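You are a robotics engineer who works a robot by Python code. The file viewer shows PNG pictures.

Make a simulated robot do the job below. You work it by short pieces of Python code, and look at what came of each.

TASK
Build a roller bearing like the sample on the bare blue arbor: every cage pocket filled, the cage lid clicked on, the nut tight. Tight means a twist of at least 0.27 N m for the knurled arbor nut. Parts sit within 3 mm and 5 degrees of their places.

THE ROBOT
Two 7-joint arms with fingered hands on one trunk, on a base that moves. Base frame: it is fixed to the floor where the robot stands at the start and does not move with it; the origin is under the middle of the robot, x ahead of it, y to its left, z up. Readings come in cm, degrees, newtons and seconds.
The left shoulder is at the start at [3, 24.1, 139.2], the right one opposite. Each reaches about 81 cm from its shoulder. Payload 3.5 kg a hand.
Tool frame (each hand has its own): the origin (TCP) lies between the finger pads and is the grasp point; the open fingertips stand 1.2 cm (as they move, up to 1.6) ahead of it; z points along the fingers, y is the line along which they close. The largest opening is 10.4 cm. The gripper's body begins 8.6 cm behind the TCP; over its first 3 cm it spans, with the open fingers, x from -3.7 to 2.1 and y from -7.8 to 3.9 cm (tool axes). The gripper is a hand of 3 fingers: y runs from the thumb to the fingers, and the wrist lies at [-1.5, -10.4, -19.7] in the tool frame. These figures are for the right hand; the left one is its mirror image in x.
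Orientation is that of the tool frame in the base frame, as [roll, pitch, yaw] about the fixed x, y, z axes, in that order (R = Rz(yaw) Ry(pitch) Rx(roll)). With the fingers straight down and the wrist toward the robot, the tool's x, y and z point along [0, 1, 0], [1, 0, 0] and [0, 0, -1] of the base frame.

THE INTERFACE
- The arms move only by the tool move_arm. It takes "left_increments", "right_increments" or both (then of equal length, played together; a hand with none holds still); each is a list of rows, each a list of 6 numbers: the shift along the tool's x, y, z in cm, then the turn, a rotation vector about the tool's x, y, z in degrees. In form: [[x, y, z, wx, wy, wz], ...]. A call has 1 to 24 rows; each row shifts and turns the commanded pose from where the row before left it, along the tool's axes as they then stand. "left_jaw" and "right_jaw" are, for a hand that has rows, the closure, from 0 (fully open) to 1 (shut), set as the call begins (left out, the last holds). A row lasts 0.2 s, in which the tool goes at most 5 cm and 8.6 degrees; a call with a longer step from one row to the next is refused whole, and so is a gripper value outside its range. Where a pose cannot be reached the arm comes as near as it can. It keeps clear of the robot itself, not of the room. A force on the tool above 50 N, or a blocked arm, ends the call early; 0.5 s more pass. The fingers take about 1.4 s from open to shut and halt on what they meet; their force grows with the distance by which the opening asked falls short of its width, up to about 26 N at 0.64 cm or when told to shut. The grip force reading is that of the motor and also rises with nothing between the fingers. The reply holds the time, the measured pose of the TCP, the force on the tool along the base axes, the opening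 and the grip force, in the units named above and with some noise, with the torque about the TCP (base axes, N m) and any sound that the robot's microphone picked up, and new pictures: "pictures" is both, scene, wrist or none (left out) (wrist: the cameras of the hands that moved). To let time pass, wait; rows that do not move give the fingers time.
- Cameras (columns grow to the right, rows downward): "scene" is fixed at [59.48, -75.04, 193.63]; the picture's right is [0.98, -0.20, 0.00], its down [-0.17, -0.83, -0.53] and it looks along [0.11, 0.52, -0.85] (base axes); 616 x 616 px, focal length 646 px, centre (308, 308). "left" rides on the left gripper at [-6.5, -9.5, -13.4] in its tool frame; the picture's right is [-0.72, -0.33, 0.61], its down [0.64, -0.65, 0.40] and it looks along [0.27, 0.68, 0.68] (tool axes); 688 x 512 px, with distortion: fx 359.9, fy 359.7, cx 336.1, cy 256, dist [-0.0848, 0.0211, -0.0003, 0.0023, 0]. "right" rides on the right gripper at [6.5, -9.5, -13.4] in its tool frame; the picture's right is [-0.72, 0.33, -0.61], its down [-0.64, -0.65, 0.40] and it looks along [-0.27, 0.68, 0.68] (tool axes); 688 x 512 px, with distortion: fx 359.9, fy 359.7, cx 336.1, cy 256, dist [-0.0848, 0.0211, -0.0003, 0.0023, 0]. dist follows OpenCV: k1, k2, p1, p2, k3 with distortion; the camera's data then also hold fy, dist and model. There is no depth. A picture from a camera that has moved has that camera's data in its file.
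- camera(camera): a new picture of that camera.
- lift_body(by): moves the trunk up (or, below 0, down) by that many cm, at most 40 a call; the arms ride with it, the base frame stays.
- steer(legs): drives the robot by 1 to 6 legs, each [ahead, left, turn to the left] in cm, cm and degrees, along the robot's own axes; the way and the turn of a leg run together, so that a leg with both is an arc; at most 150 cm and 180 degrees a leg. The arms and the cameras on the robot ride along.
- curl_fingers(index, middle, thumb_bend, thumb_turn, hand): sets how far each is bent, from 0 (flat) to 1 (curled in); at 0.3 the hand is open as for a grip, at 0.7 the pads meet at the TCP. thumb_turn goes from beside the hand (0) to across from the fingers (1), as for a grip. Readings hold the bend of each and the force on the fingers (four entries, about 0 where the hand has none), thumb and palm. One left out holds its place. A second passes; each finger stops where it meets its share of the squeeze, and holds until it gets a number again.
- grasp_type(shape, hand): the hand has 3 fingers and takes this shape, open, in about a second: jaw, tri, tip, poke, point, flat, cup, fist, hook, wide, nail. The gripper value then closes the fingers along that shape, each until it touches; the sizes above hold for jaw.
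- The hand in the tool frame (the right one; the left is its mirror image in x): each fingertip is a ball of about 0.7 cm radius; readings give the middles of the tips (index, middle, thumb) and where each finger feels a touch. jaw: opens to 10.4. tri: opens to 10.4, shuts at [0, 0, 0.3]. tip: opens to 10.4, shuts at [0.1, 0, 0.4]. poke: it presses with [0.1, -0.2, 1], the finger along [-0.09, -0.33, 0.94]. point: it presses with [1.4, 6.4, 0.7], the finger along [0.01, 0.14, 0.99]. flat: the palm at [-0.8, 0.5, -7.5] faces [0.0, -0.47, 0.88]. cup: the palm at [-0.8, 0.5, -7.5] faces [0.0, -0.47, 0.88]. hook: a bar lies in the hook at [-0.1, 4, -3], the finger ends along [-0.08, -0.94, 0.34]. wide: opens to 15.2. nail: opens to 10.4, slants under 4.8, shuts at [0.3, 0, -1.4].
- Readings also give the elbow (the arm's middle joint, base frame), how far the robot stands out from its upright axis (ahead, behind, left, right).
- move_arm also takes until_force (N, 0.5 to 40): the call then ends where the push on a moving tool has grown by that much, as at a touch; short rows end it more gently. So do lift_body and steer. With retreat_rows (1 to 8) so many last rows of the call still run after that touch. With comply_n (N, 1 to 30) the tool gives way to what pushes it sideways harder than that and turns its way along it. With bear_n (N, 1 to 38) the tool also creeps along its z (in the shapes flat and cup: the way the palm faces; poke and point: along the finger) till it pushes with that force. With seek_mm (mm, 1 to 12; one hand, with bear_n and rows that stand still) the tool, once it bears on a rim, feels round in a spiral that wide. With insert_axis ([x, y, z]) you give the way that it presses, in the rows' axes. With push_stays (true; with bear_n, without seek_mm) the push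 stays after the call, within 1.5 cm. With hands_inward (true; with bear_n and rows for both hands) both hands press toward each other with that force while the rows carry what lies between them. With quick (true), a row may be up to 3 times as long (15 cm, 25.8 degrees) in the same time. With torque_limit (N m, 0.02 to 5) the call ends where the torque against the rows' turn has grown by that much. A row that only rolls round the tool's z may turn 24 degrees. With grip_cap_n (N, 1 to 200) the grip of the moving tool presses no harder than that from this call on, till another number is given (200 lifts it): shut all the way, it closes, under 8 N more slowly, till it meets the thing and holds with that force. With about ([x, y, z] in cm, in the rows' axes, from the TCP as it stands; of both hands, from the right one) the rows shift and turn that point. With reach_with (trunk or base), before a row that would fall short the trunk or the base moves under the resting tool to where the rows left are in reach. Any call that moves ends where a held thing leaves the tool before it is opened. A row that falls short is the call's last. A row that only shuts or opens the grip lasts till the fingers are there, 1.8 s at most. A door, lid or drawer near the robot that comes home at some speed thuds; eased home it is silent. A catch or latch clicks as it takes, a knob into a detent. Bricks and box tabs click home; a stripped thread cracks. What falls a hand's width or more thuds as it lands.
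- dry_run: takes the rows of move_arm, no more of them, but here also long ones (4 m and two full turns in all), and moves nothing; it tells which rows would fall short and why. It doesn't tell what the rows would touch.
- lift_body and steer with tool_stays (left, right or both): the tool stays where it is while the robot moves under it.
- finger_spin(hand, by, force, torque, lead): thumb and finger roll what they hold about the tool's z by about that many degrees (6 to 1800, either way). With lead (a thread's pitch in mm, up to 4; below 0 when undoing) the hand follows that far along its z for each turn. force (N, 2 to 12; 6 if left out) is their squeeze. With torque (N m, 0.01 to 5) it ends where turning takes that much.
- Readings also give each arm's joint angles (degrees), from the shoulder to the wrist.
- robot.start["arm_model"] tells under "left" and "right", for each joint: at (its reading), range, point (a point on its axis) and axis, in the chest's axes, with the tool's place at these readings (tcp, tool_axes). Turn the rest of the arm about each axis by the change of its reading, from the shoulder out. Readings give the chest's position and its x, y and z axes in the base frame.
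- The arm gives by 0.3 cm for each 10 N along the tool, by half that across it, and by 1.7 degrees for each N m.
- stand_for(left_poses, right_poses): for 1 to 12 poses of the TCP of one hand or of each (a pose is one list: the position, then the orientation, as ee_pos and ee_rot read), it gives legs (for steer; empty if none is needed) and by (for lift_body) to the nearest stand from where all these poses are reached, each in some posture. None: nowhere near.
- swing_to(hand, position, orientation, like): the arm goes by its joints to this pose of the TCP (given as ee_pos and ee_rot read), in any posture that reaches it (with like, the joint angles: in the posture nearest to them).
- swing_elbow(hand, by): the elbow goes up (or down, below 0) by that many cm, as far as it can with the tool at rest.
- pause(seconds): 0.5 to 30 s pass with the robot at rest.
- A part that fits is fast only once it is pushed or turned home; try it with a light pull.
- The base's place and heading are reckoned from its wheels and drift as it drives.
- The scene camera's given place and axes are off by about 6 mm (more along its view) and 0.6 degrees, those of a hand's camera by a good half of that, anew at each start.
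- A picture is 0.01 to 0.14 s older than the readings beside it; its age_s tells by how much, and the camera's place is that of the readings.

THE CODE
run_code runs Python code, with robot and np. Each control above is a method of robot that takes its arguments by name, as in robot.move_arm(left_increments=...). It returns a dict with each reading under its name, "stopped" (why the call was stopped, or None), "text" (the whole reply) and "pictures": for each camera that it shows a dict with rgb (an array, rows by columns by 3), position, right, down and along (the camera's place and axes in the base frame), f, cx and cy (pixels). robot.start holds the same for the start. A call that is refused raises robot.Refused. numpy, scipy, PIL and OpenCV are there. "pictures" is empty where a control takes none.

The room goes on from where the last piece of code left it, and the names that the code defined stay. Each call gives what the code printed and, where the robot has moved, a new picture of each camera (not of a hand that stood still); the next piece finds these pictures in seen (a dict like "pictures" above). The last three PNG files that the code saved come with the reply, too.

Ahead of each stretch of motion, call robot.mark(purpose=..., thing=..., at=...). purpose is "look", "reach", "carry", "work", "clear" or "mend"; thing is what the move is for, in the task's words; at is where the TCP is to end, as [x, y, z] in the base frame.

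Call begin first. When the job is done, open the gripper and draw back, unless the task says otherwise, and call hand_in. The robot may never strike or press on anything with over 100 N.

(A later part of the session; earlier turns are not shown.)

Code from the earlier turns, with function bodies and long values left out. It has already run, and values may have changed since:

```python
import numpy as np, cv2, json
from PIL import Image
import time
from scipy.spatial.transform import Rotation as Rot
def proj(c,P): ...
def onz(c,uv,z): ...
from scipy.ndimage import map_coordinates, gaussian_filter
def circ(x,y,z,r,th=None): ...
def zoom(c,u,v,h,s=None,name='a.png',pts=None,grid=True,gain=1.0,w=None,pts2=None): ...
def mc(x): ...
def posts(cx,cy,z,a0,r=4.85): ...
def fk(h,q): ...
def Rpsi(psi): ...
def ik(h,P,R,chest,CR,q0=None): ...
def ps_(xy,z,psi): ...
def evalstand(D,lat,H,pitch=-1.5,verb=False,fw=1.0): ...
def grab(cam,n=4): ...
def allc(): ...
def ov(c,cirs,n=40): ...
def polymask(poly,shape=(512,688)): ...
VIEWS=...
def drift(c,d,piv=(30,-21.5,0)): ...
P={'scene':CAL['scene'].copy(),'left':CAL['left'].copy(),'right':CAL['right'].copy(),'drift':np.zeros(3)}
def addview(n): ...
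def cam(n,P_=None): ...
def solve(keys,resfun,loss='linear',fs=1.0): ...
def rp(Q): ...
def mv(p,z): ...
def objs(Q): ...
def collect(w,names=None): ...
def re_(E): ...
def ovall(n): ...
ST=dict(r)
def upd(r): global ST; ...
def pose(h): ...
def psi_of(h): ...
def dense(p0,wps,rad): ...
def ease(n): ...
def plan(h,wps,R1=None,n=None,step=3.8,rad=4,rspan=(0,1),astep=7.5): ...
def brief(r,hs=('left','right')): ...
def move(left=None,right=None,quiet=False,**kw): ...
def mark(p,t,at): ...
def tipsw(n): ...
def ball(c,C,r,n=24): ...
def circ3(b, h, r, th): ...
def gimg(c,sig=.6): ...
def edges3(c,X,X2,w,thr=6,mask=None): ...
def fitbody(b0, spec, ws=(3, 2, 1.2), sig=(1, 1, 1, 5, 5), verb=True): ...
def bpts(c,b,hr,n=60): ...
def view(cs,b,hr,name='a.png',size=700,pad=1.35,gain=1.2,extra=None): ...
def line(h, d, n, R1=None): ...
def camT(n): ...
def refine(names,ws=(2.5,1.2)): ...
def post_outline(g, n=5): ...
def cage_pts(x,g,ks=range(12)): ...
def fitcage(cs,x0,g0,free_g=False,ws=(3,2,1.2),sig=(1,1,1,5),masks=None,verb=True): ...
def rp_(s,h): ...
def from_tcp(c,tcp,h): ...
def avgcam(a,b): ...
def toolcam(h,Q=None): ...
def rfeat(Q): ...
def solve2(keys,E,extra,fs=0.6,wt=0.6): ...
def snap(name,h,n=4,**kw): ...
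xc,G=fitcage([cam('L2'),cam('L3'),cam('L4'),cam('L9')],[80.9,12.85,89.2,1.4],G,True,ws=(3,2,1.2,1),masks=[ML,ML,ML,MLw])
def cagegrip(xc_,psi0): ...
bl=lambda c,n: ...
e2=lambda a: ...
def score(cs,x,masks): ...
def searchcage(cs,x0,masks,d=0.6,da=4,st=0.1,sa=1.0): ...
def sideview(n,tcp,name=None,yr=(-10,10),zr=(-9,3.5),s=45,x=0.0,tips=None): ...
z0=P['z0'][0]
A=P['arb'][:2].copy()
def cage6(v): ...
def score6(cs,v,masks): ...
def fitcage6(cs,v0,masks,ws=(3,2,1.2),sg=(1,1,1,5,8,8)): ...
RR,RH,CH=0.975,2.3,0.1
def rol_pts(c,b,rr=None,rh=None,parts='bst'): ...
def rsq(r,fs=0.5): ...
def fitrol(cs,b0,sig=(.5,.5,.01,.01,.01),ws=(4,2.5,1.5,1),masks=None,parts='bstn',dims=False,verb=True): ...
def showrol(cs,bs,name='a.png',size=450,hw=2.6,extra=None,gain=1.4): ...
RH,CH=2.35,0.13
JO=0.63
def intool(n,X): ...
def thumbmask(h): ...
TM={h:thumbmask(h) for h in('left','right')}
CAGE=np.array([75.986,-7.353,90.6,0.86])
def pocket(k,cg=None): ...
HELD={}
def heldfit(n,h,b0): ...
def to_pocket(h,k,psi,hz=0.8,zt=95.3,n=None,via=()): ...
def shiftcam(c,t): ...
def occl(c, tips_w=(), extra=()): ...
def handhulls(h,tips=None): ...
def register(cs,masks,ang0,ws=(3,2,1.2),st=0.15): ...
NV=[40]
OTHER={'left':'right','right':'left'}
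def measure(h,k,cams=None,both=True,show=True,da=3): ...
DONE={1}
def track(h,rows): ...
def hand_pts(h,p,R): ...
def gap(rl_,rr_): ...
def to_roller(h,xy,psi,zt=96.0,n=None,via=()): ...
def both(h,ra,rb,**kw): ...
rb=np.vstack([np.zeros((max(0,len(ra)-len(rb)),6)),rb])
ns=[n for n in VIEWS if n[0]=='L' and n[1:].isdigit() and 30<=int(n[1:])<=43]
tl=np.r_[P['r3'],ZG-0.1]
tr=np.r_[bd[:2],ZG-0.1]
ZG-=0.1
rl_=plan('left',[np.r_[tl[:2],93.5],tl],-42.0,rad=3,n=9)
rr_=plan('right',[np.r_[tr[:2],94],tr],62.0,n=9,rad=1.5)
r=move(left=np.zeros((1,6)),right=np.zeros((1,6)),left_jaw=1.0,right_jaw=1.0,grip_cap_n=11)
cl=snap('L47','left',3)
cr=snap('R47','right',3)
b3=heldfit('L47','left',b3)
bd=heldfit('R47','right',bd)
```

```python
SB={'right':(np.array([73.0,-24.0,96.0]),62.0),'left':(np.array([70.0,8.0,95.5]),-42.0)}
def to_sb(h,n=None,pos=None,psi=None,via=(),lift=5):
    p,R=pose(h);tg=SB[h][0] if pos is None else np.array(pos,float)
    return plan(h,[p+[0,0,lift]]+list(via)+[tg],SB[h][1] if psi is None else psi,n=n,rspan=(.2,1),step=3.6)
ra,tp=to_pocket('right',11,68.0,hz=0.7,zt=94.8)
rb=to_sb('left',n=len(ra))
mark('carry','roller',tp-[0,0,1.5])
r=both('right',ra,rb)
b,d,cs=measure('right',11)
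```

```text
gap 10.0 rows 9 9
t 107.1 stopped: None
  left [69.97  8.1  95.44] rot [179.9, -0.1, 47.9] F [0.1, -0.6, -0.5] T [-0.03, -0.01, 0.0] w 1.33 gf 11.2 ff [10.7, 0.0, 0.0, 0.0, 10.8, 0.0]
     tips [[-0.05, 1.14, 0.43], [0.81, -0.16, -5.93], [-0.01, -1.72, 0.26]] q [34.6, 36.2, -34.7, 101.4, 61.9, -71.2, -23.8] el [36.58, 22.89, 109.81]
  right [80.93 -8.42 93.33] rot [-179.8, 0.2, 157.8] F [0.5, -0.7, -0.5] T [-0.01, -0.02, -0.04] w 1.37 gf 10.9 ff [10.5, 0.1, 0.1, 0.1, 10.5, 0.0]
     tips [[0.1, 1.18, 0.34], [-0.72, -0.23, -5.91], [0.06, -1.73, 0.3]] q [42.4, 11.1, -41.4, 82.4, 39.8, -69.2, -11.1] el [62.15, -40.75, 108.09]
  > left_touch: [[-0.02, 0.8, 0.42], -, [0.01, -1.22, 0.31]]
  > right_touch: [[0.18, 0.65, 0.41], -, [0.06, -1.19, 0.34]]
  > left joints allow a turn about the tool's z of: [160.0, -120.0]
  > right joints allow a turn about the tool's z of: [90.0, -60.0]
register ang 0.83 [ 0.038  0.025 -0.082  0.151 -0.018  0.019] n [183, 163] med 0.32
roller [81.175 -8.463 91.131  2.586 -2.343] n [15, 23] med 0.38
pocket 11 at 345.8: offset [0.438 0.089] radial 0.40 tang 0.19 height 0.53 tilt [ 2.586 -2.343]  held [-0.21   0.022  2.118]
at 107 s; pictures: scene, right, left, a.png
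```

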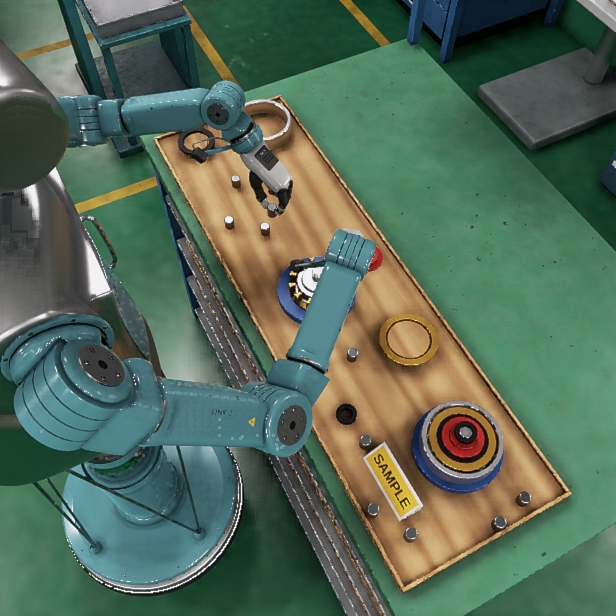

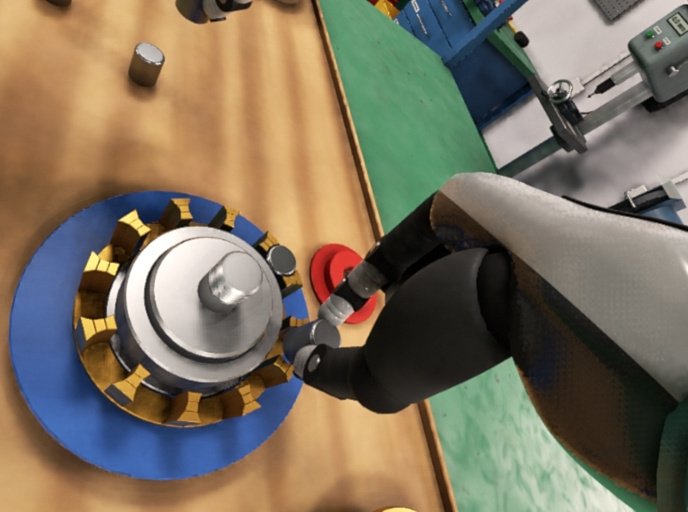

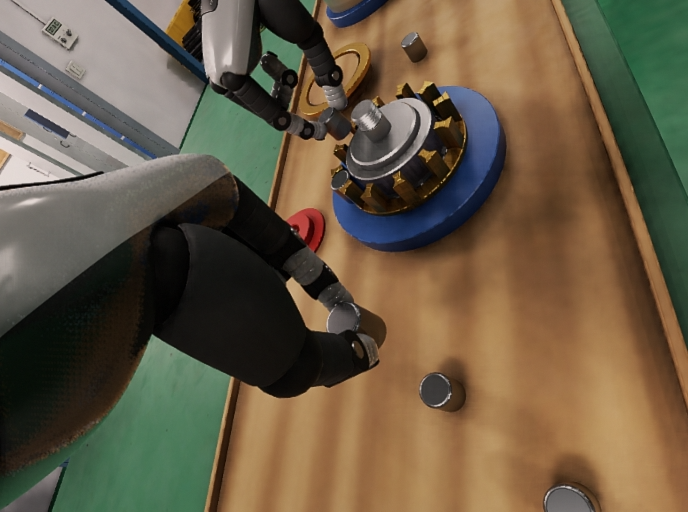

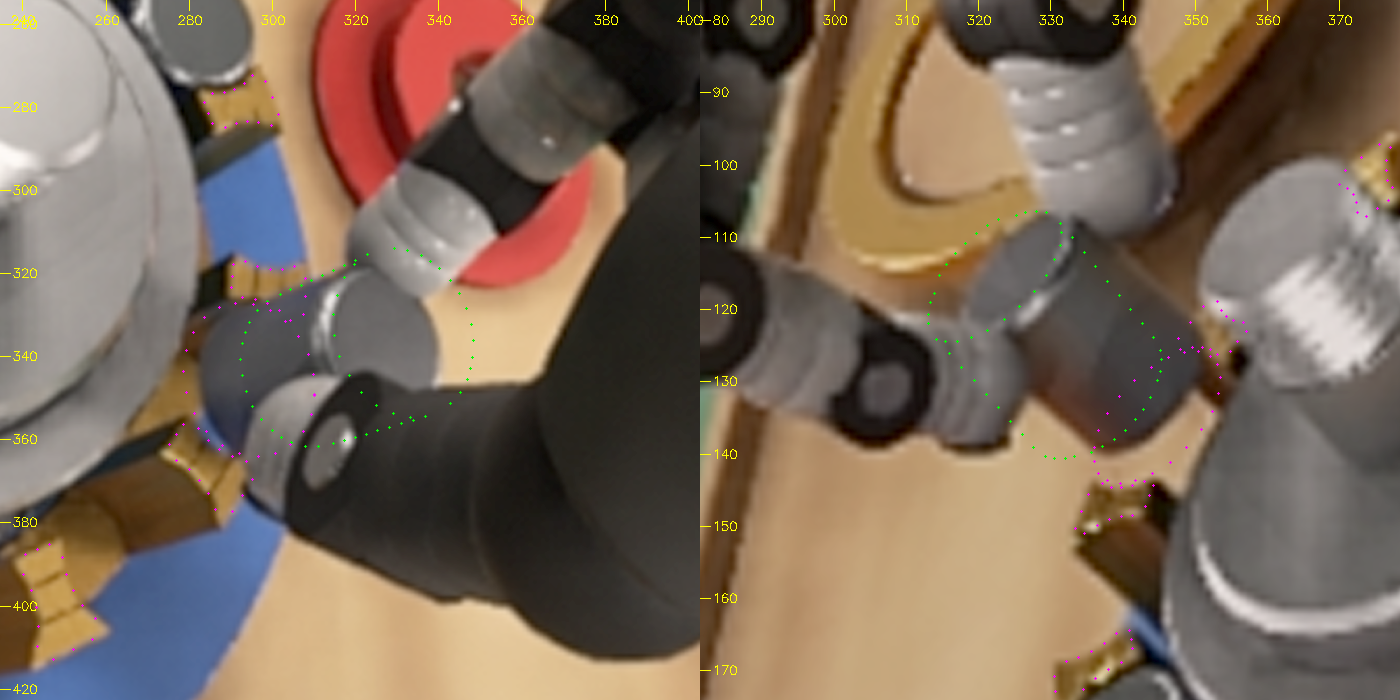

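```python
def escore(c,X,X2,m):
    g=gimg(c);p=proj(c,X);t=proj(c,X2)-p;t/=np.linalg.norm(t,axis=1,keepdims=True);n=np.stack([t[:,1],-t[:,0]],1)
    H,W=c['rgb'].shape[:2];ok=(p[:,0]>2)&(p[:,0]<W-3)&(p[:,1]>2)&(p[:,1]<H-3)
    if m is not None: ok&=~m[np.clip(p[:,1].astype(int),0,H-1),np.clip(p[:,0].astype(int),0,W-1)]
    a,b_=p[ok]+n[ok],p[ok]-n[ok]
    d=np.stack([map_coordinates(gg,[a[:,1],a[:,0]],order=1)-map_coordinates(gg,[b_[:,1],b_[:,0]],order=1) for gg in g],1)
    return np.sqrt(np.linalg.norm(d,axis=1)).sum()
def searchrol(cs,b0,masks,d=0.45,dz=(-0.6,0.3),st=0.075):
    PX=[rol_pts(c,b0,parts='bstn') for c in cs];best=(-1,None)
    for dx in np.arange(-d,d+.01,st):
        for dy in np.arange(-d,d+.01,st):
            for z in np.arange(dz[0],dz[1]+.01,0.1):
                t=np.array([dx,dy,z]);s=sum(escore(c,X+t,X2+t,m) for c,(X,X2),m in zip(cs,PX,masks))
                if s>best[0]: best=(s,t)
    return b0+np.r_[best[1],0,0]
t=time.time()
p,R=pose('right');b0=np.r_[p+R@HELD['right'],0,0];mr=[TM['right'],occl(cs[1])|TM['left']]
bs=searchrol(cs,b0,mr,d=0.6);print(bs-b0,time.time()-t)
b=fitrol(cs,bs,sig=(.2,.2,.2,4,4),masks=mr,ws=(2,1.2,1));print('held',R.T@(b[:3]-p))
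q,a=pocket(11);d=b[:2]-q;print(d,b[2]-CAGE[2])
showrol(cs,[b,b],size=700,hw=3.2,extra=np.vstack([cage_pts(CAGE,G)[0],circ(*q,CAGE[2],RR,np.linspace(0,6.28,24))]))
ns=['R31','R46','R47',f'R{NV[0]}']
Image.fromarray(np.hstack([zoom(VIEWS[n]['c'],320,334,40,s=6,name=None,gain=1.3) for n in ns])).save('b.png')
```

```text
[-0.3  -0.15 -0.5   0.    0.  ] 3.867022752761841
roller [80.712 -8.736 90.822 -0.243  3.673] n [25, 44] med 0.35
held [ 0.091 -0.367  2.509]
[-0.025 -0.184] 0.221736960640726
at 107 s; pictures: a.png, b.png
```

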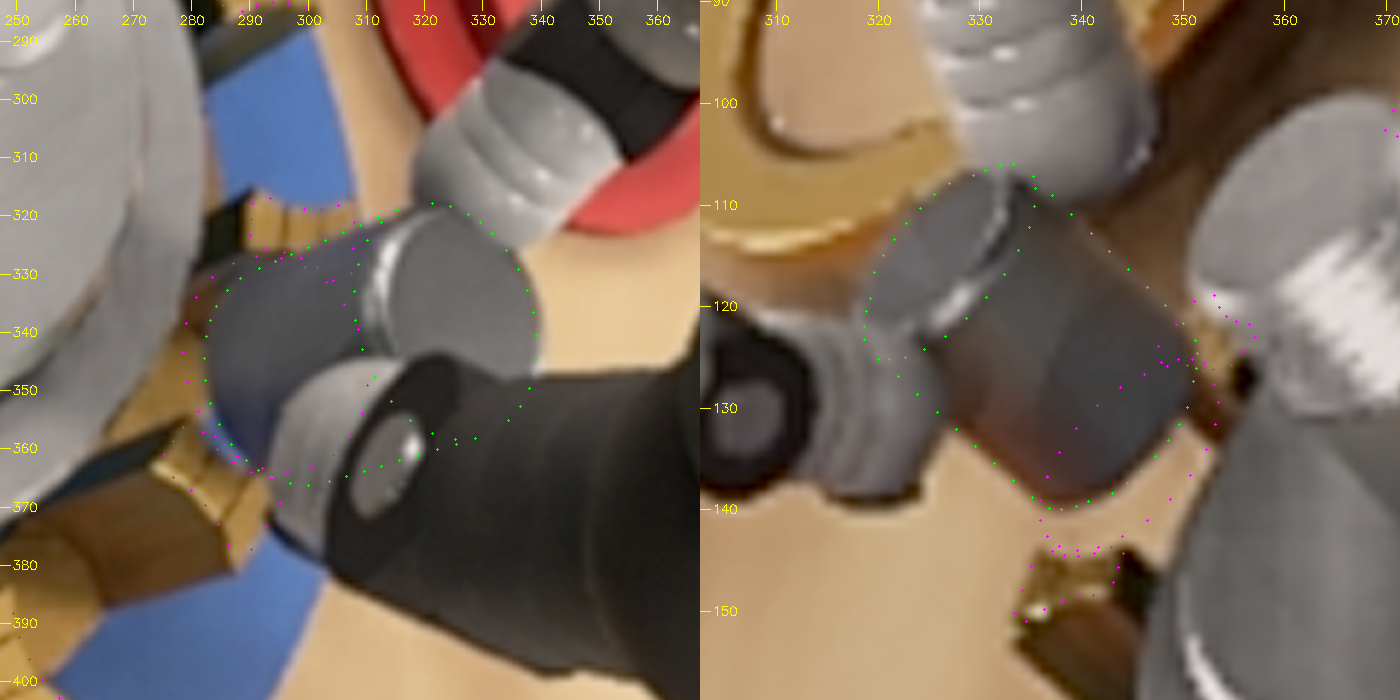

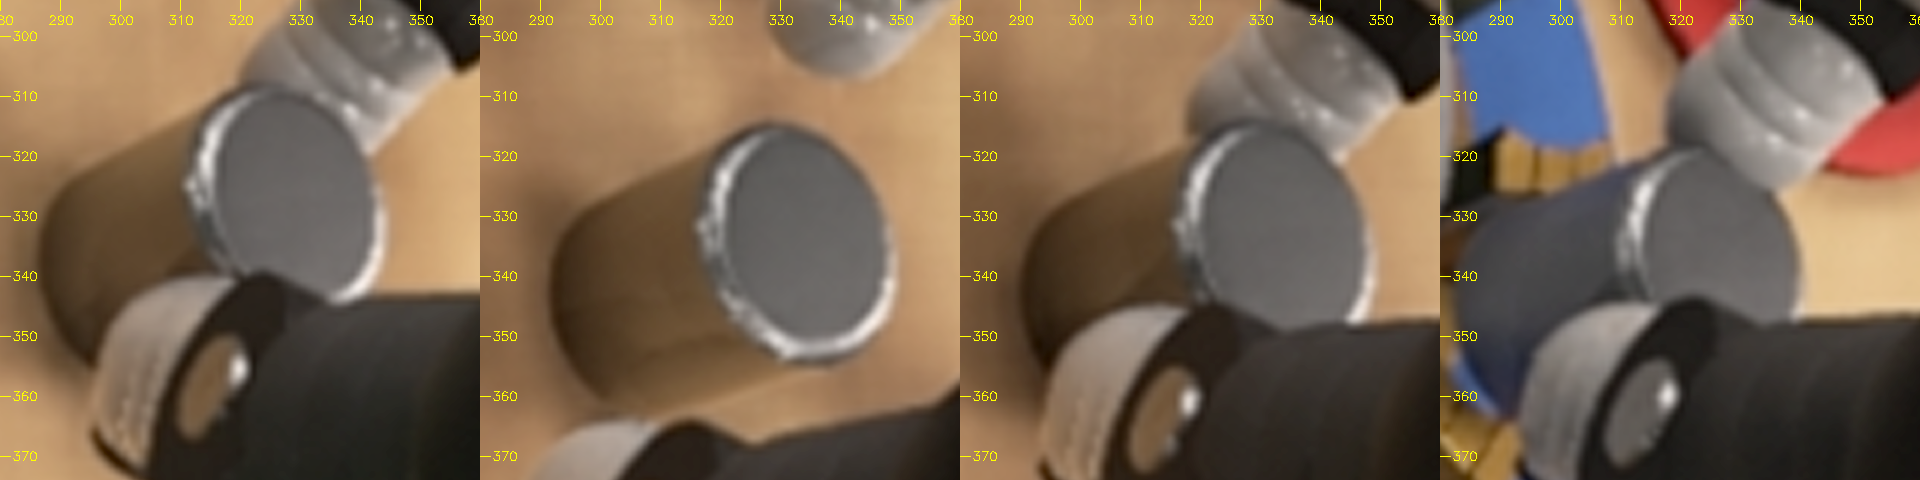

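```python
HELD['right']=R.T@(b[:3]-p)
p0=pose('right')[0]
rows=np.vstack([line('right',[0.03,0.16,-0.05],1),np.zeros((1,6)),line('right',[0,0,-1.25],5)])
r=move(right=rows,until_force=3.5)
print('got',pose('right')[0]-p0)
b2,d2,cs=measure('right',11)
```

```text
t 108.9 stopped: None
  right [80.82 -8.45 92.07] rot [-179.9, 0.2, 157.8] F [0.2, 0.7, 0.2] T [0.02, 0.0, 0.01] w 1.37 gf 11.1 ff [11.3, 0.0, 0.1, 0.0, 10.3, 0.0]
     tips [[0.1, 1.18, 0.34], [-0.72, -0.23, -5.91], [0.06, -1.73, 0.3]] q [41.7, 10.7, -41.7, 80.6, 39.5, -67.2, -12.1] el [61.52, -41.0, 107.94]
  > left_touch: [[-0.09, 0.78, 0.39], -, [-0.04, -1.09, 0.34]]
  > right_touch: [[0.18, 0.68, 0.33], -, [0.14, -1.17, 0.33]]
  > right joints allow a turn about the tool's z of: [80.0, -60.0]
got [-0.11 -0.03 -1.26]
register ang 0.88 [ 0.126  0.127 -0.122  0.136  0.022  0.034] n [164, 157] med 0.31
roller [80.743 -8.574 89.464  0.649 -2.524] n [14, 21] med 0.43
pocket 11 at 345.9: offset [ 0.005 -0.026] radial 0.01 tang -0.02 height -1.14 tilt [ 0.649 -2.524]  held [ 0.101 -0.305  2.484]
at 109 s; pictures: scene, right, a.png
```

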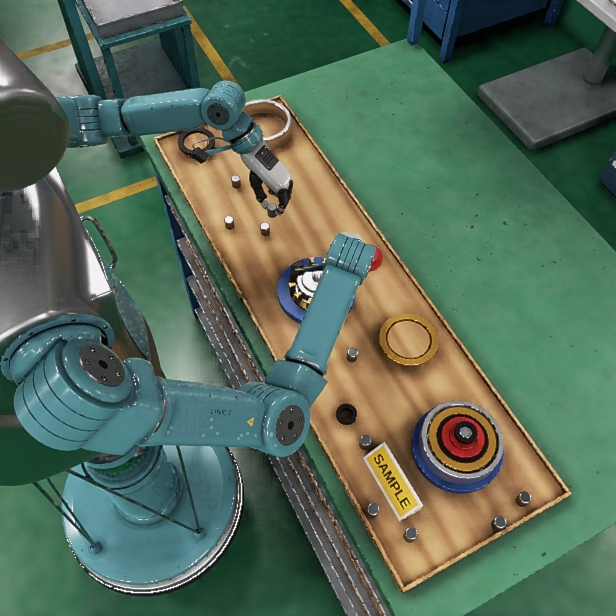

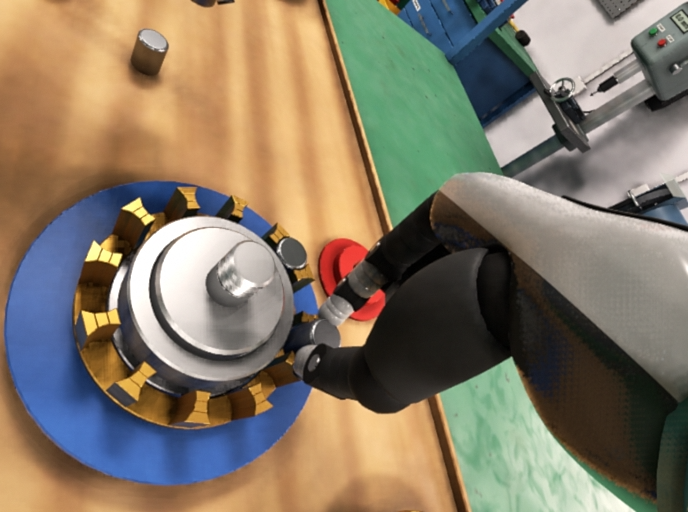

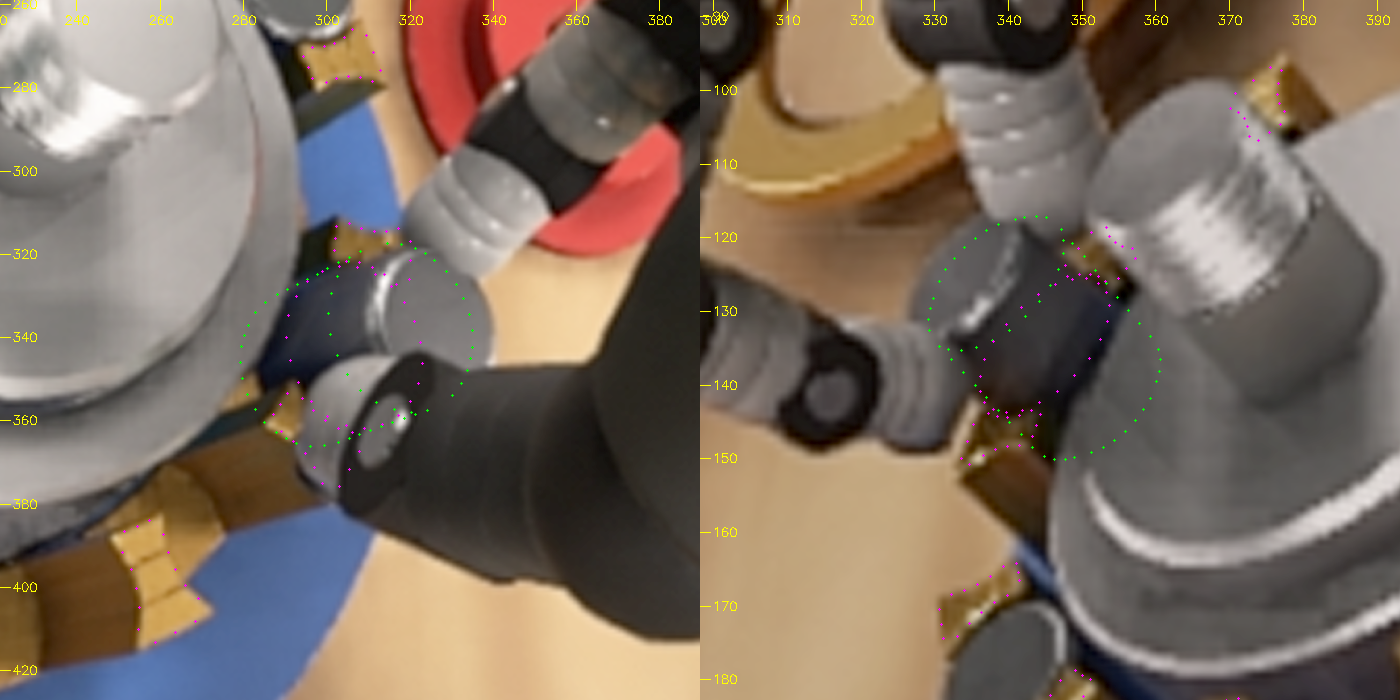

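```python
def fitheld(h,n):
    # own camera only: roller against the hand, slip included
    c=cam(n);p,R=VIEWS[n]['tcp'];b0=np.r_[p+R@HELD[h],0,0]
    return b0
def measure(h,k,cams=None,both_=True,show=True,da=3,search=True):
    o=OTHER[h];NV[0]+=1
    cs=cams or [snap(f'{h[0].upper()}{NV[0]}',h,3)]+([snap(f'{o[0].upper()}{NV[0]}',o,3)] if both_ else [])
    p,R=pose(h);b0=np.r_[p+R@HELD[h],0,0];body=np.vstack([circ(*b0[:3],1.2),circ(*b0[:2],b0[2]+2.4,1.2)])
    ms=[occl(cs[0],extra=[body])|TM[h]]+([occl(cs[1],extra=[body]+handhulls(h))|TM[o]] if len(cs)>1 else [])
    angs=CAGE[3]+np.arange(-da,da+.01,0.5);a0=angs[np.argmax([score(cs,np.r_[CAGE[:3],a],ms) for a in angs])]
    ang,cs,ts=register(cs,ms,a0);CAGE[3]=ang
    b0[:3]+=ts[0];mr=[TM[h]]
    if len(cs)>1:
        m=np.zeros((512,688),bool)
        if np.linalg.norm(b0[:2]-cs[1]['position'][:2])>np.linalg.norm(A-cs[1]['position'][:2]): m=occl(cs[1])
        mr.append(m|TM[o])
    bs=searchrol(cs,b0,mr,d=0.375,dz=(-0.6,0.2) if len(cs)>1 else (0,0)) if search else b0
    b=fitrol(cs,bs,sig=(.2,.2,.1 if len(cs)>1 else .02,3,3),masks=mr,ws=(2,1.2,1))
    q,a=pocket(k);d=b[:2]-q;hl=R.T@(b[:3]-ts[0]-p)
    print(f'pocket {k} at {a:.1f}: offset {d} radial {d@e2(a):.2f} tang {d@e2(a+90):.2f} height {b[2]-CAGE[2]:.2f} tilt {b[3:]}  held {hl} (was {HELD[h]})')
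    if len(cs)>1: HELD[h]=hl
    if show: showrol(cs,[b]*len(cs),size=600,hw=4,extra=np.vstack([cage_pts(CAGE,G)[0],circ(*q,CAGE[2],RR,np.linspace(0,6.28,24))]))
    return b,d,cs
mark('clear','roller',pose('right')[0]+[0,0,4])
r=move(right=np.zeros((1,6)),right_jaw=JO,quiet=True);DONE.add(11)
ZG=z0+RH-0.75+0.33
ra,tg=to_roller('right',P['r5'],55.0)
rb,tp=to_pocket('left',2,-22.0,hz=0.8,zt=95.0)
rb=np.vstack([np.zeros((max(1,len(ra)-len(rb)),6)),rb])
mark('reach','roller',tg)
r=both('right',ra,rb)
NV[0]=50
cl=snap('L50','left',3);cr=snap('R50','right',3)
b5=fitrol([cr],np.r_[P['r5'],z0,0,0]);print('in tool',intool('R50',b5[:3]+[0,0,1.6]))
b,d,cs=measure('left',2,cams=[cl,cr])
```

```text
gap 10.3 rows 9 9
t 112.9 stopped: None
  left [77.26 -2.49 93.49] rot [-179.8, 0.3, 68.0] F [0.1, 0.5, -0.2] T [0.0, -0.01, -0.01] w 1.41 gf 11.0 ff [11.2, 0.0, 0.1, 0.1, 11.1, 0.1]
     tips [[-0.05, 1.14, 0.43], [0.81, -0.16, -5.93], [-0.07, -1.71, 0.28]] q [38.9, 15.0, -43.6, 92.0, 31.8, -70.6, 5.8] el [43.57, 14.11, 107.3]
  right [ 79.34 -22.57  87.25] rot [-179.9, 0.0, 145.0] F [-1.0, -0.6, -0.6] T [0.02, 0.0, -0.01] w 3.67 gf 0.1 ff [0.0, 0.1, 0.0, 0.0, 0.0, 0.1]
     tips [[0.02, 2.65, 0.41], [-0.9, -0.41, -4.76], [0.04, -2.64, 0.29]] q [22.5, 29.0, -32.9, 99.2, 37.4, -62.0, -4.7] el [56.02, -52.68, 105.25]
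  > left_touch: [[-0.11, 0.84, 0.32], -, [0.03, -1.11, 0.29]]
  > left joints allow a turn about the tool's z of: [90.0, -90.0]
  > right joints allow a turn about the tool's z of: [90.0, -130.0]
roller [ 79.541 -22.625  85.797   0.      0.   ] n [40] med 0.48
in tool [-0.196  0.07  -0.147]
register ang 0.94 [ 0.097 -0.015 -0.134  0.095 -0.07   0.048] n [172, 91] med 0.31
roller [77.008 -2.577 91.423 -0.175  2.688] n [28, 0] med 0.23
pocket 2 at 75.9: offset [-0.169  0.022] radial -0.02 tang 0.17 height 0.82 tilt [-0.175  2.688]  held [-0.188 -0.29   1.935] (was [-0.032 -0.122  2.132])
at 113 s; pictures: scene, right, left, a.png
```

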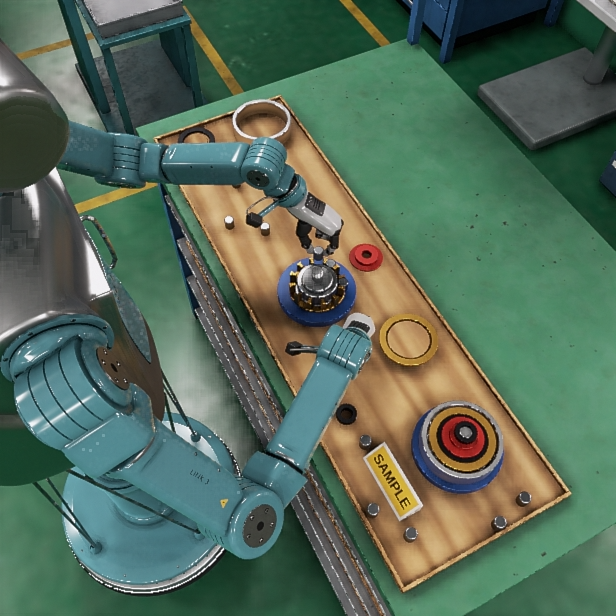

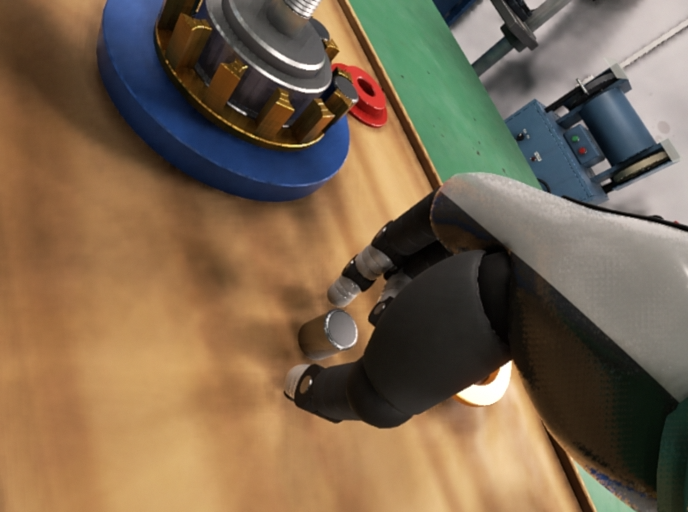

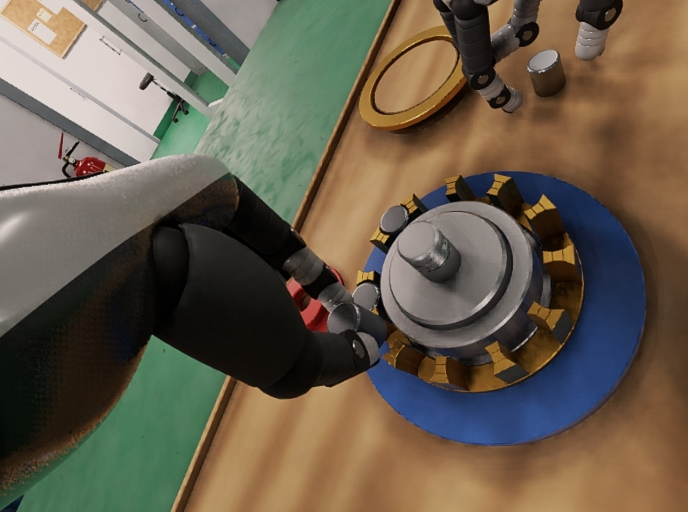

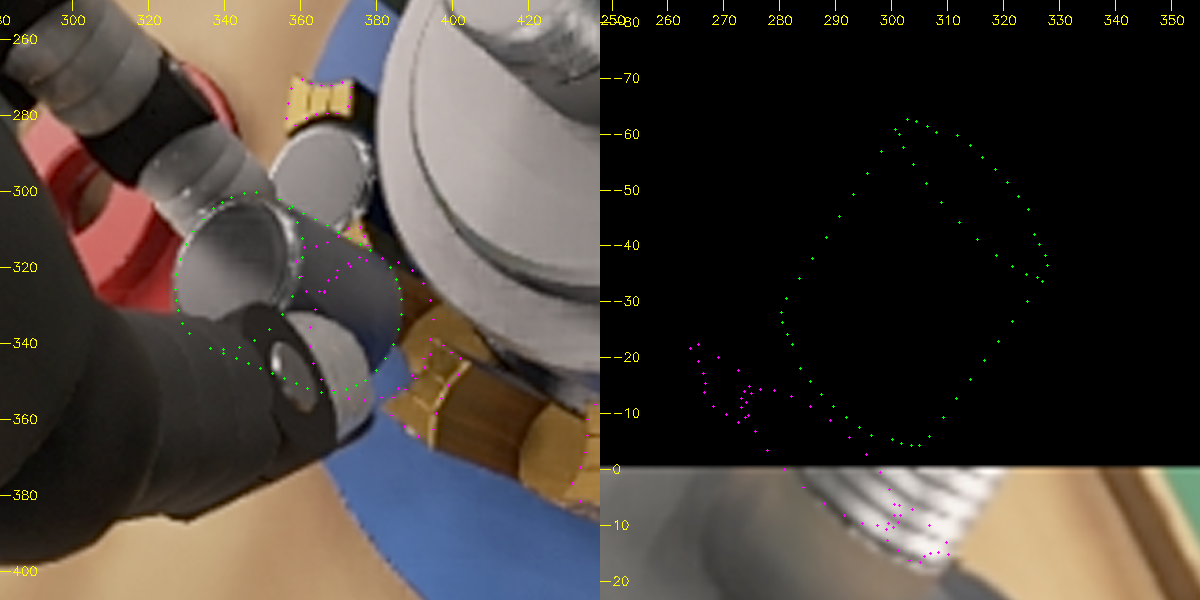

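```python
import re
def cmdpos(h):
    p,R=pose(h);tips=np.array(ST[h+'_fingertips']);o=[]
    for d in ([0,0,0],[.033,.033,.033],[.067,.067,.067]):
        dt=R.T@np.array(d,float)
        tx=robot.dry_run(**{h+'_increments':[list(dt)+[0,0,0]]})['text']
        m=re.search(h+r' fingertips at the last pose.*?: (\[\[.*?\]\])',tx);T=np.array(json.loads(m.group(1)))
        o.append((T-tips@R.T-d).mean(0))
    return np.mean(o,0)
t=time.time()
for h in('left','right'): c_=cmdpos(h);print(h,'cmd',c_,'meas-cmd',pose(h)[0]-c_)
print(time.time()-t,tg,tp)
```

```text
left cmd [77.219 -2.566 93.538] meas-cmd [ 0.041  0.076 -0.048]
right cmd [ 79.446 -22.732  87.48 ] meas-cmd [-0.106  0.162 -0.23 ]
0.7324953079223633 [ 79.557 -22.785  87.727] [77.307 -2.617 93.532]
at 113 s; pictures: scene
```

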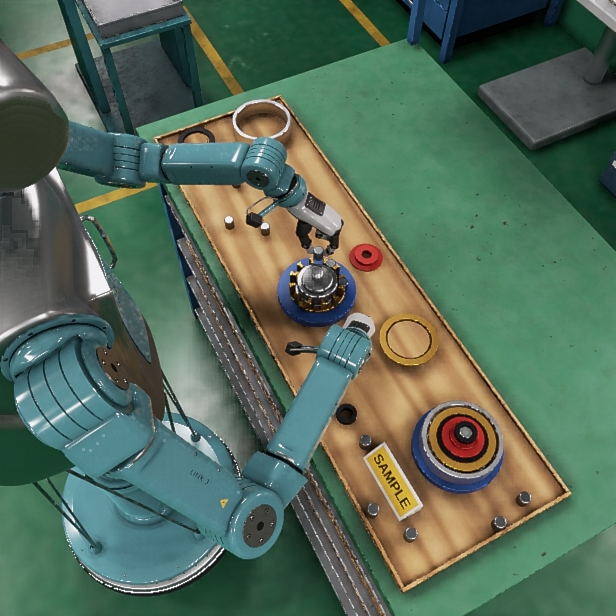

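```python
def _tips(h,d):
    tx=robot.dry_run(**{h+'_increments':[[float(x) for x in d]+[0,0,0]]})['text']
    m=re.search(h+r' fingertips at the last pose.*?: (\[\[.*?\]\])',tx);return np.array(json.loads(m.group(1)))
def cmdpose(h):
    tips=np.array(ST[h+'_fingertips']);D=np.array([[0,0,0],[60.03,0,0],[-60.07,0,0],[0,60.03,0],[0,-60.07,0],[0,0,-60.05]],float)
    X=np.vstack([tips+d for d in D]);Y=np.vstack([_tips(h,d) for d in D])
    Rr=Rot.align_vectors(Y-Y.mean(0),X-X.mean(0))[0].as_matrix()
    return Y.mean(0)-Rr@X.mean(0),Rr
for h in('left','right'):
    pc,Rc=cmdpose(h);print(h,pc,Rot.from_matrix(Rc).as_euler('xyz',degrees=True),ST[h+'_ee_rot'])
```

```text
left [77.218 -2.577 93.541] [-179.863    0.136   68.063] [-179.8, 0.3, 68.0]
right [ 79.445 -22.723  87.489] [179.909  -0.097 145.087] [-179.9, 0.0, 145.0]
at 113 s; pictures: scene
```

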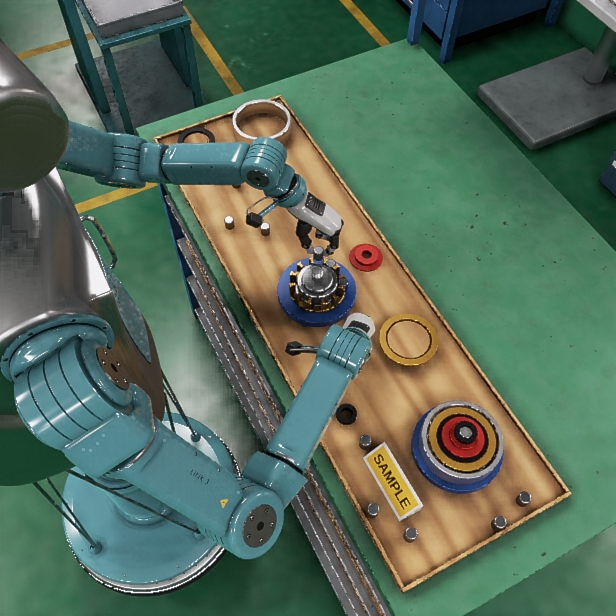

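```python
_CP={}
def cpose(h):
    key=(h,ST['time_s'])
    if key not in _CP: _CP[key]=cmdpose(h)
    return _CP[key]
def err(h): return pose(h)[0]-cpose(h)[0]
def plan(h,wps,R1=None,n=None,step=3.8,rad=4,rspan=(0,1),astep=7.5):
    p0,R0=cpose(h)
    if R1 is None: R1=R0
    elif np.isscalar(R1): R1=Rpsi(R1)
    D,s=dense(p0,wps,rad);w=Rot.from_matrix(R0.T@R1).as_rotvec()
    def mk(n):
        e=ease(n);pp=np.stack([np.interp(e*s[-1],s,D[:,k]) for k in range(3)],1)
        f=np.clip((e-rspan[0])/(rspan[1]-rspan[0]),0,1);rows=[];p,R=p0,R0
        for q,ff in zip(pp,f):
            Rn=R0@Rot.from_rotvec(w*ff).as_matrix()
            rows.append(np.r_[R.T@(q-p),np.degrees(Rot.from_matrix(R.T@Rn).as_rotvec())]);p,R=q,Rn
        return np.array(rows)
    if n: return mk(n)
    for n in range(1,25):
        rows=mk(n)
        if np.linalg.norm(rows[:,:3],axis=1).max()<=step and np.linalg.norm(rows[:,3:],axis=1).max()<=astep: break
    return rows
def nudge(h,dv,n=2,k=0.5): return line(h,np.asarray(dv)+k*err(h),n)
p,R=pose('right');dr=np.r_[b5[:2],ZG]-p-R[:,0]*0.03
dl=np.r_[-d,0.35-(b[2]-CAGE[2])]
e0={h:err(h) for h in('left','right')};p0={h:pose(h)[0] for h in('left','right')}
r=move(left=nudge('left',dl),right=nudge('right',dr),quiet=True)
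for h,dv in(('left',dl),('right',dr)): print(h,'asked',dv,'got',pose(h)[0]-p0[h],'e',e0[h],err(h))
r=move(right=np.zeros((1,6)),right_jaw=1.0,grip_cap_n=6)
cr=snap('R52','right',3);b5=heldfit('R52','right',b5)
```

```text
left asked [ 0.169 -0.022 -0.473] got [ 0.26 -0.03 -0.53] e [ 0.042  0.087 -0.051] [ 0.102  0.033 -0.081]
right asked [ 0.226 -0.072  0.477] got [ 0.21 -0.02  0.54] e [-0.105  0.153 -0.239] [-0.066  0.134 -0.077]
t 115.2 stopped: None
  right [ 79.57 -22.6   87.77] rot [-179.9, 0.0, 145.0] F [-0.1, 0.4, 0.0] T [0.01, -0.01, 0.01] w 1.44 gf 6.2 ff [5.6, 0.0, 0.0, 0.0, 5.3, 0.0]
     tips [[0.18, 1.18, 0.43], [-0.9, -0.35, -5.0], [-0.05, -1.88, 0.31]] q [22.8, 29.2, -32.7, 99.7, 37.7, -62.7, -4.5] el [55.91, -52.58, 105.31]
  > left_mean force: [0.14, -0.09, -0.61]
  > left_touch: [[-0.03, 0.73, 0.41], -, [0.04, -1.05, 0.3]]
  > right_mean force: [0.22, 0.08, 0.08]
  > right_touch: [[0.15, 0.69, 0.4], -, [-0.13, -1.26, 0.29]]
  > right joints allow a turn about the tool's z of: [90.0, -150.0]
roller [ 79.474 -22.876  85.797   0.      0.   ] n [15] med 0.37
held right [-0.079 -0.278  1.974]
at 115 s; pictures: scene, right, left
```

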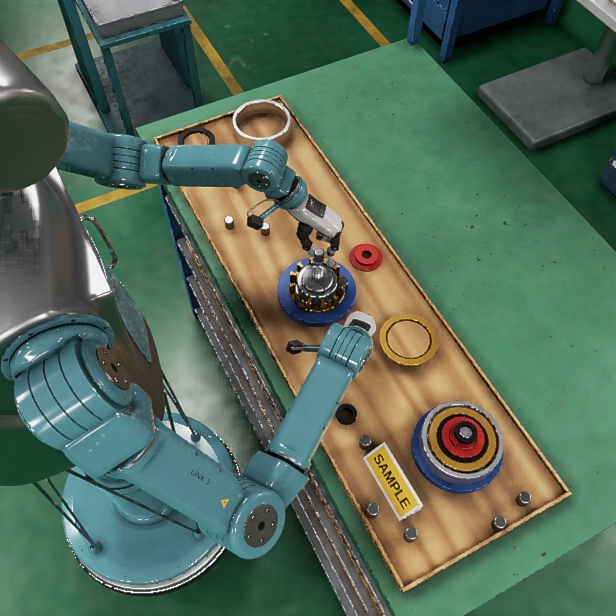

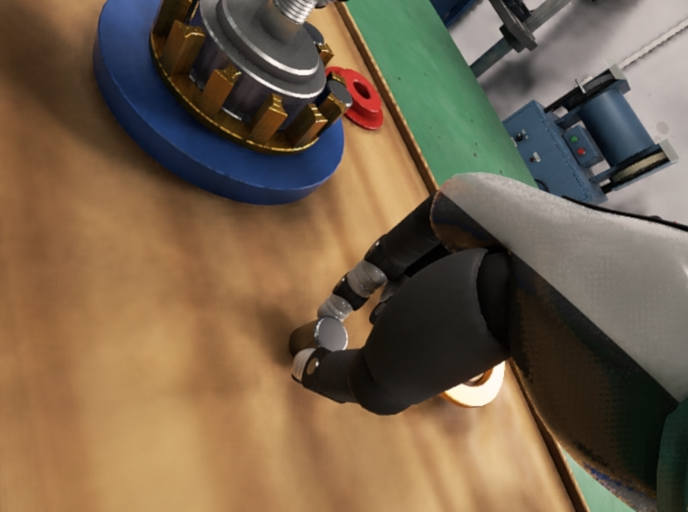

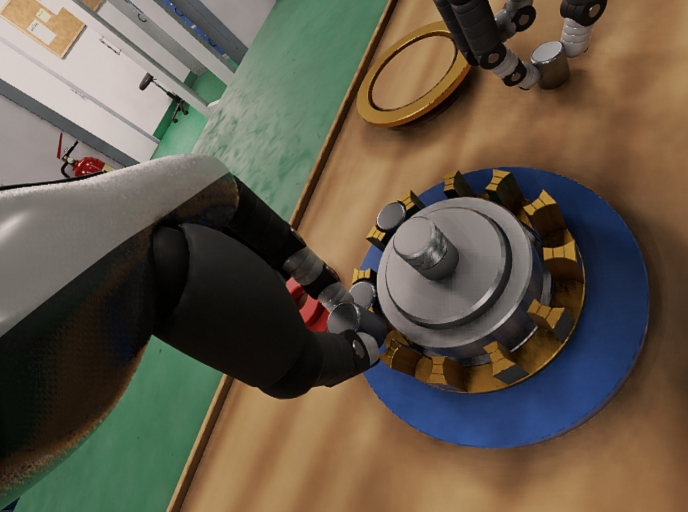

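```python
mark('carry','roller',[75,-23.5,96])
r=move(right=to_sb('right',pos=[75.5,-23.5,95.5],psi=62.0,lift=4),quiet=True);print(r['stopped'])
b,d,cs=measure('left',2)
def insert(h,k,b,d):
    dep=HELD[h][2]-1.15-0.08;hz=b[2]-CAGE[2];p0=pose(h)[0]
    lat=np.r_[-d,0]+0.3*err(h)*[1,1,0]
    dz1=-max(0.0,hz-0.2);dz2=-(hz+dz1+dep);n=int(np.ceil(-dz2/0.25))
    mark('carry','roller',p0+[0,0,-(hz+dep)])
    rows=np.vstack([line(h,lat+[0,0,dz1],1),np.zeros((1,6)),line(h,[0,0,dz2],n)])
    r=move(**{h:rows},until_force=3.0,quiet=True)
    print('insert',h,'asked',lat+[0,0,dz1+dz2],'got',pose(h)[0]-p0,'F',r[h+'_ft_force'],r['stopped'])
    return r
if np.linalg.norm(d)<0.25:
    r=insert('left',2,b,d)
    cl=snap('L54','left',2);cr=snap('R54','right',2);q,a=pocket(2);bb=np.r_[q,CAGE[2]-0.7,0,0];showrol([cl,cr],[bb,bb],size=600,hw=4,name='b.png')
```

```text
None
register ang 0.90 [ 0.077 -0.016 -0.063  0.014 -0.022 -0.097] n [169, 155] med 0.35
roller [77.173 -2.62  90.888 -0.392  2.395] n [31, 43] med 0.36
pocket 2 at 75.9: offset [-0.007 -0.02 ] radial -0.02 tang 0.00 height 0.29 tilt [-0.392  2.395]  held [-0.231 -0.358  2.   ] (was [-0.188 -0.29   1.935])
insert left asked [ 0.038  0.029 -1.058] got [-0.15  0.05 -0.34] F [-0.9, -0.1, -0.8] stopped in row 5 (left hand): the force on the tool changed by as much as was asked; the commanded pose now lies on the row's line, as far along as the tool got
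at 118 s; pictures: scene, right, left, a.png, b.png
```

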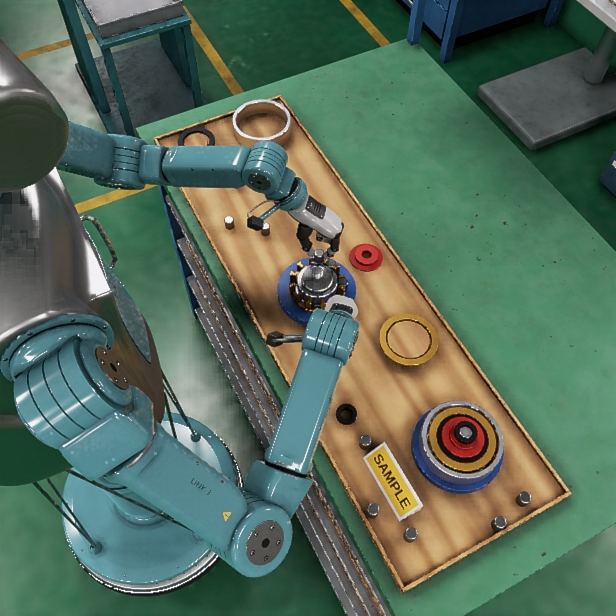

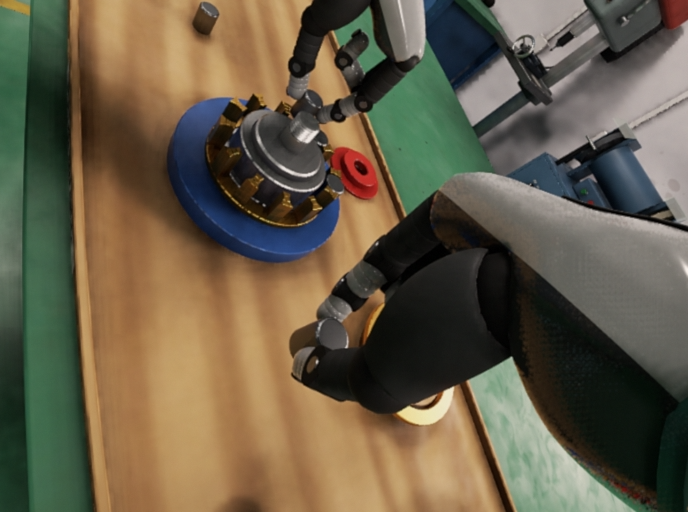

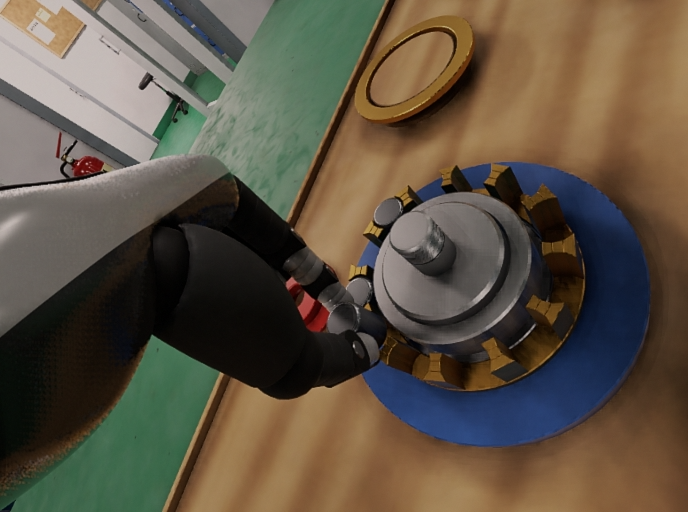

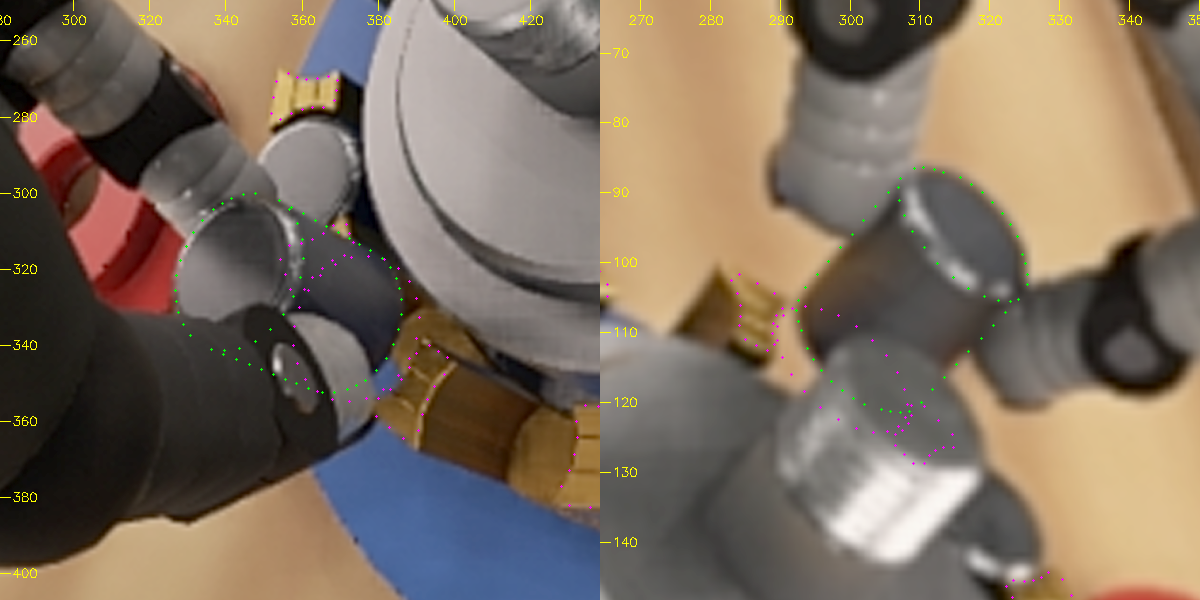

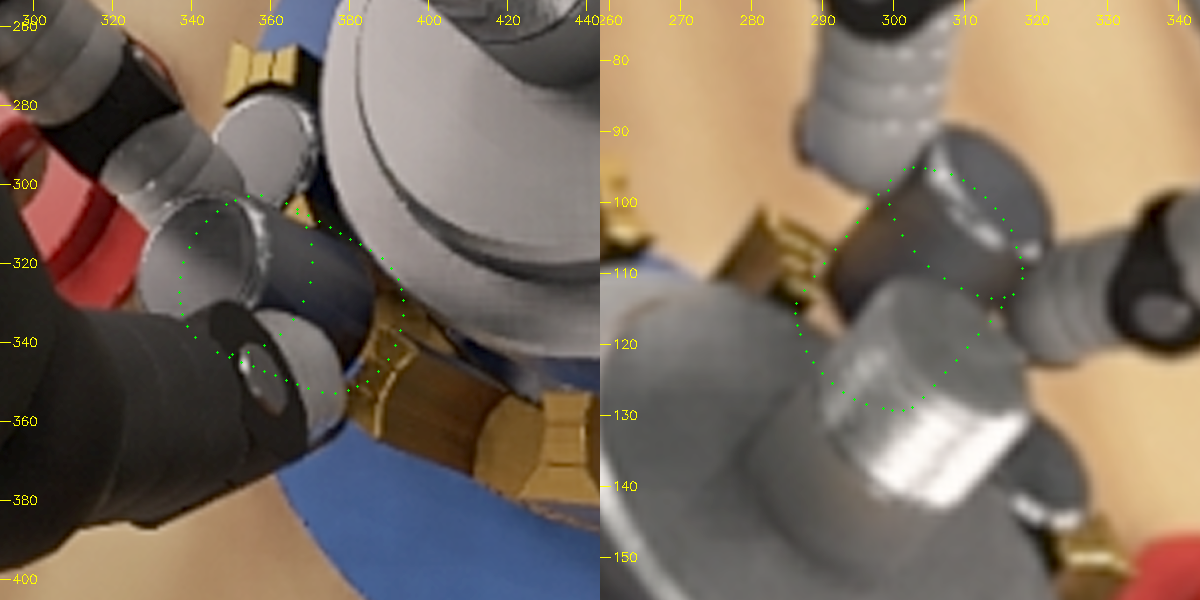

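```python
print(HELD, SB, NV)
b,d,cs=measure('left',2)
print(b,d)
```

```text
{'left': array([-0.231, -0.358,  2.   ]), 'right': array([-0.079, -0.278,  1.974])} {'right': (array([ 73., -24.,  96.]), 62.0), 'left': (array([70. ,  8. , 95.5]), -42.0)} [52]
register ang 0.99 [ 0.152 -0.039 -0.179  0.026 -0.025 -0.027] n [163, 149] med 0.36
roller [77.183 -2.556 90.526 -0.484  2.04 ] n [28, 38] med 0.34
pocket 2 at 76.0: offset [0.011 0.043] radial 0.04 tang 0.00 height -0.07 tilt [-0.484  2.04 ]  held [-0.164 -0.293  1.906] (was [-0.231 -0.358  2.   ])
[77.183 -2.556 90.526 -0.484  2.04 ] [0.011 0.043]
at 118 s; pictures: a.png
```

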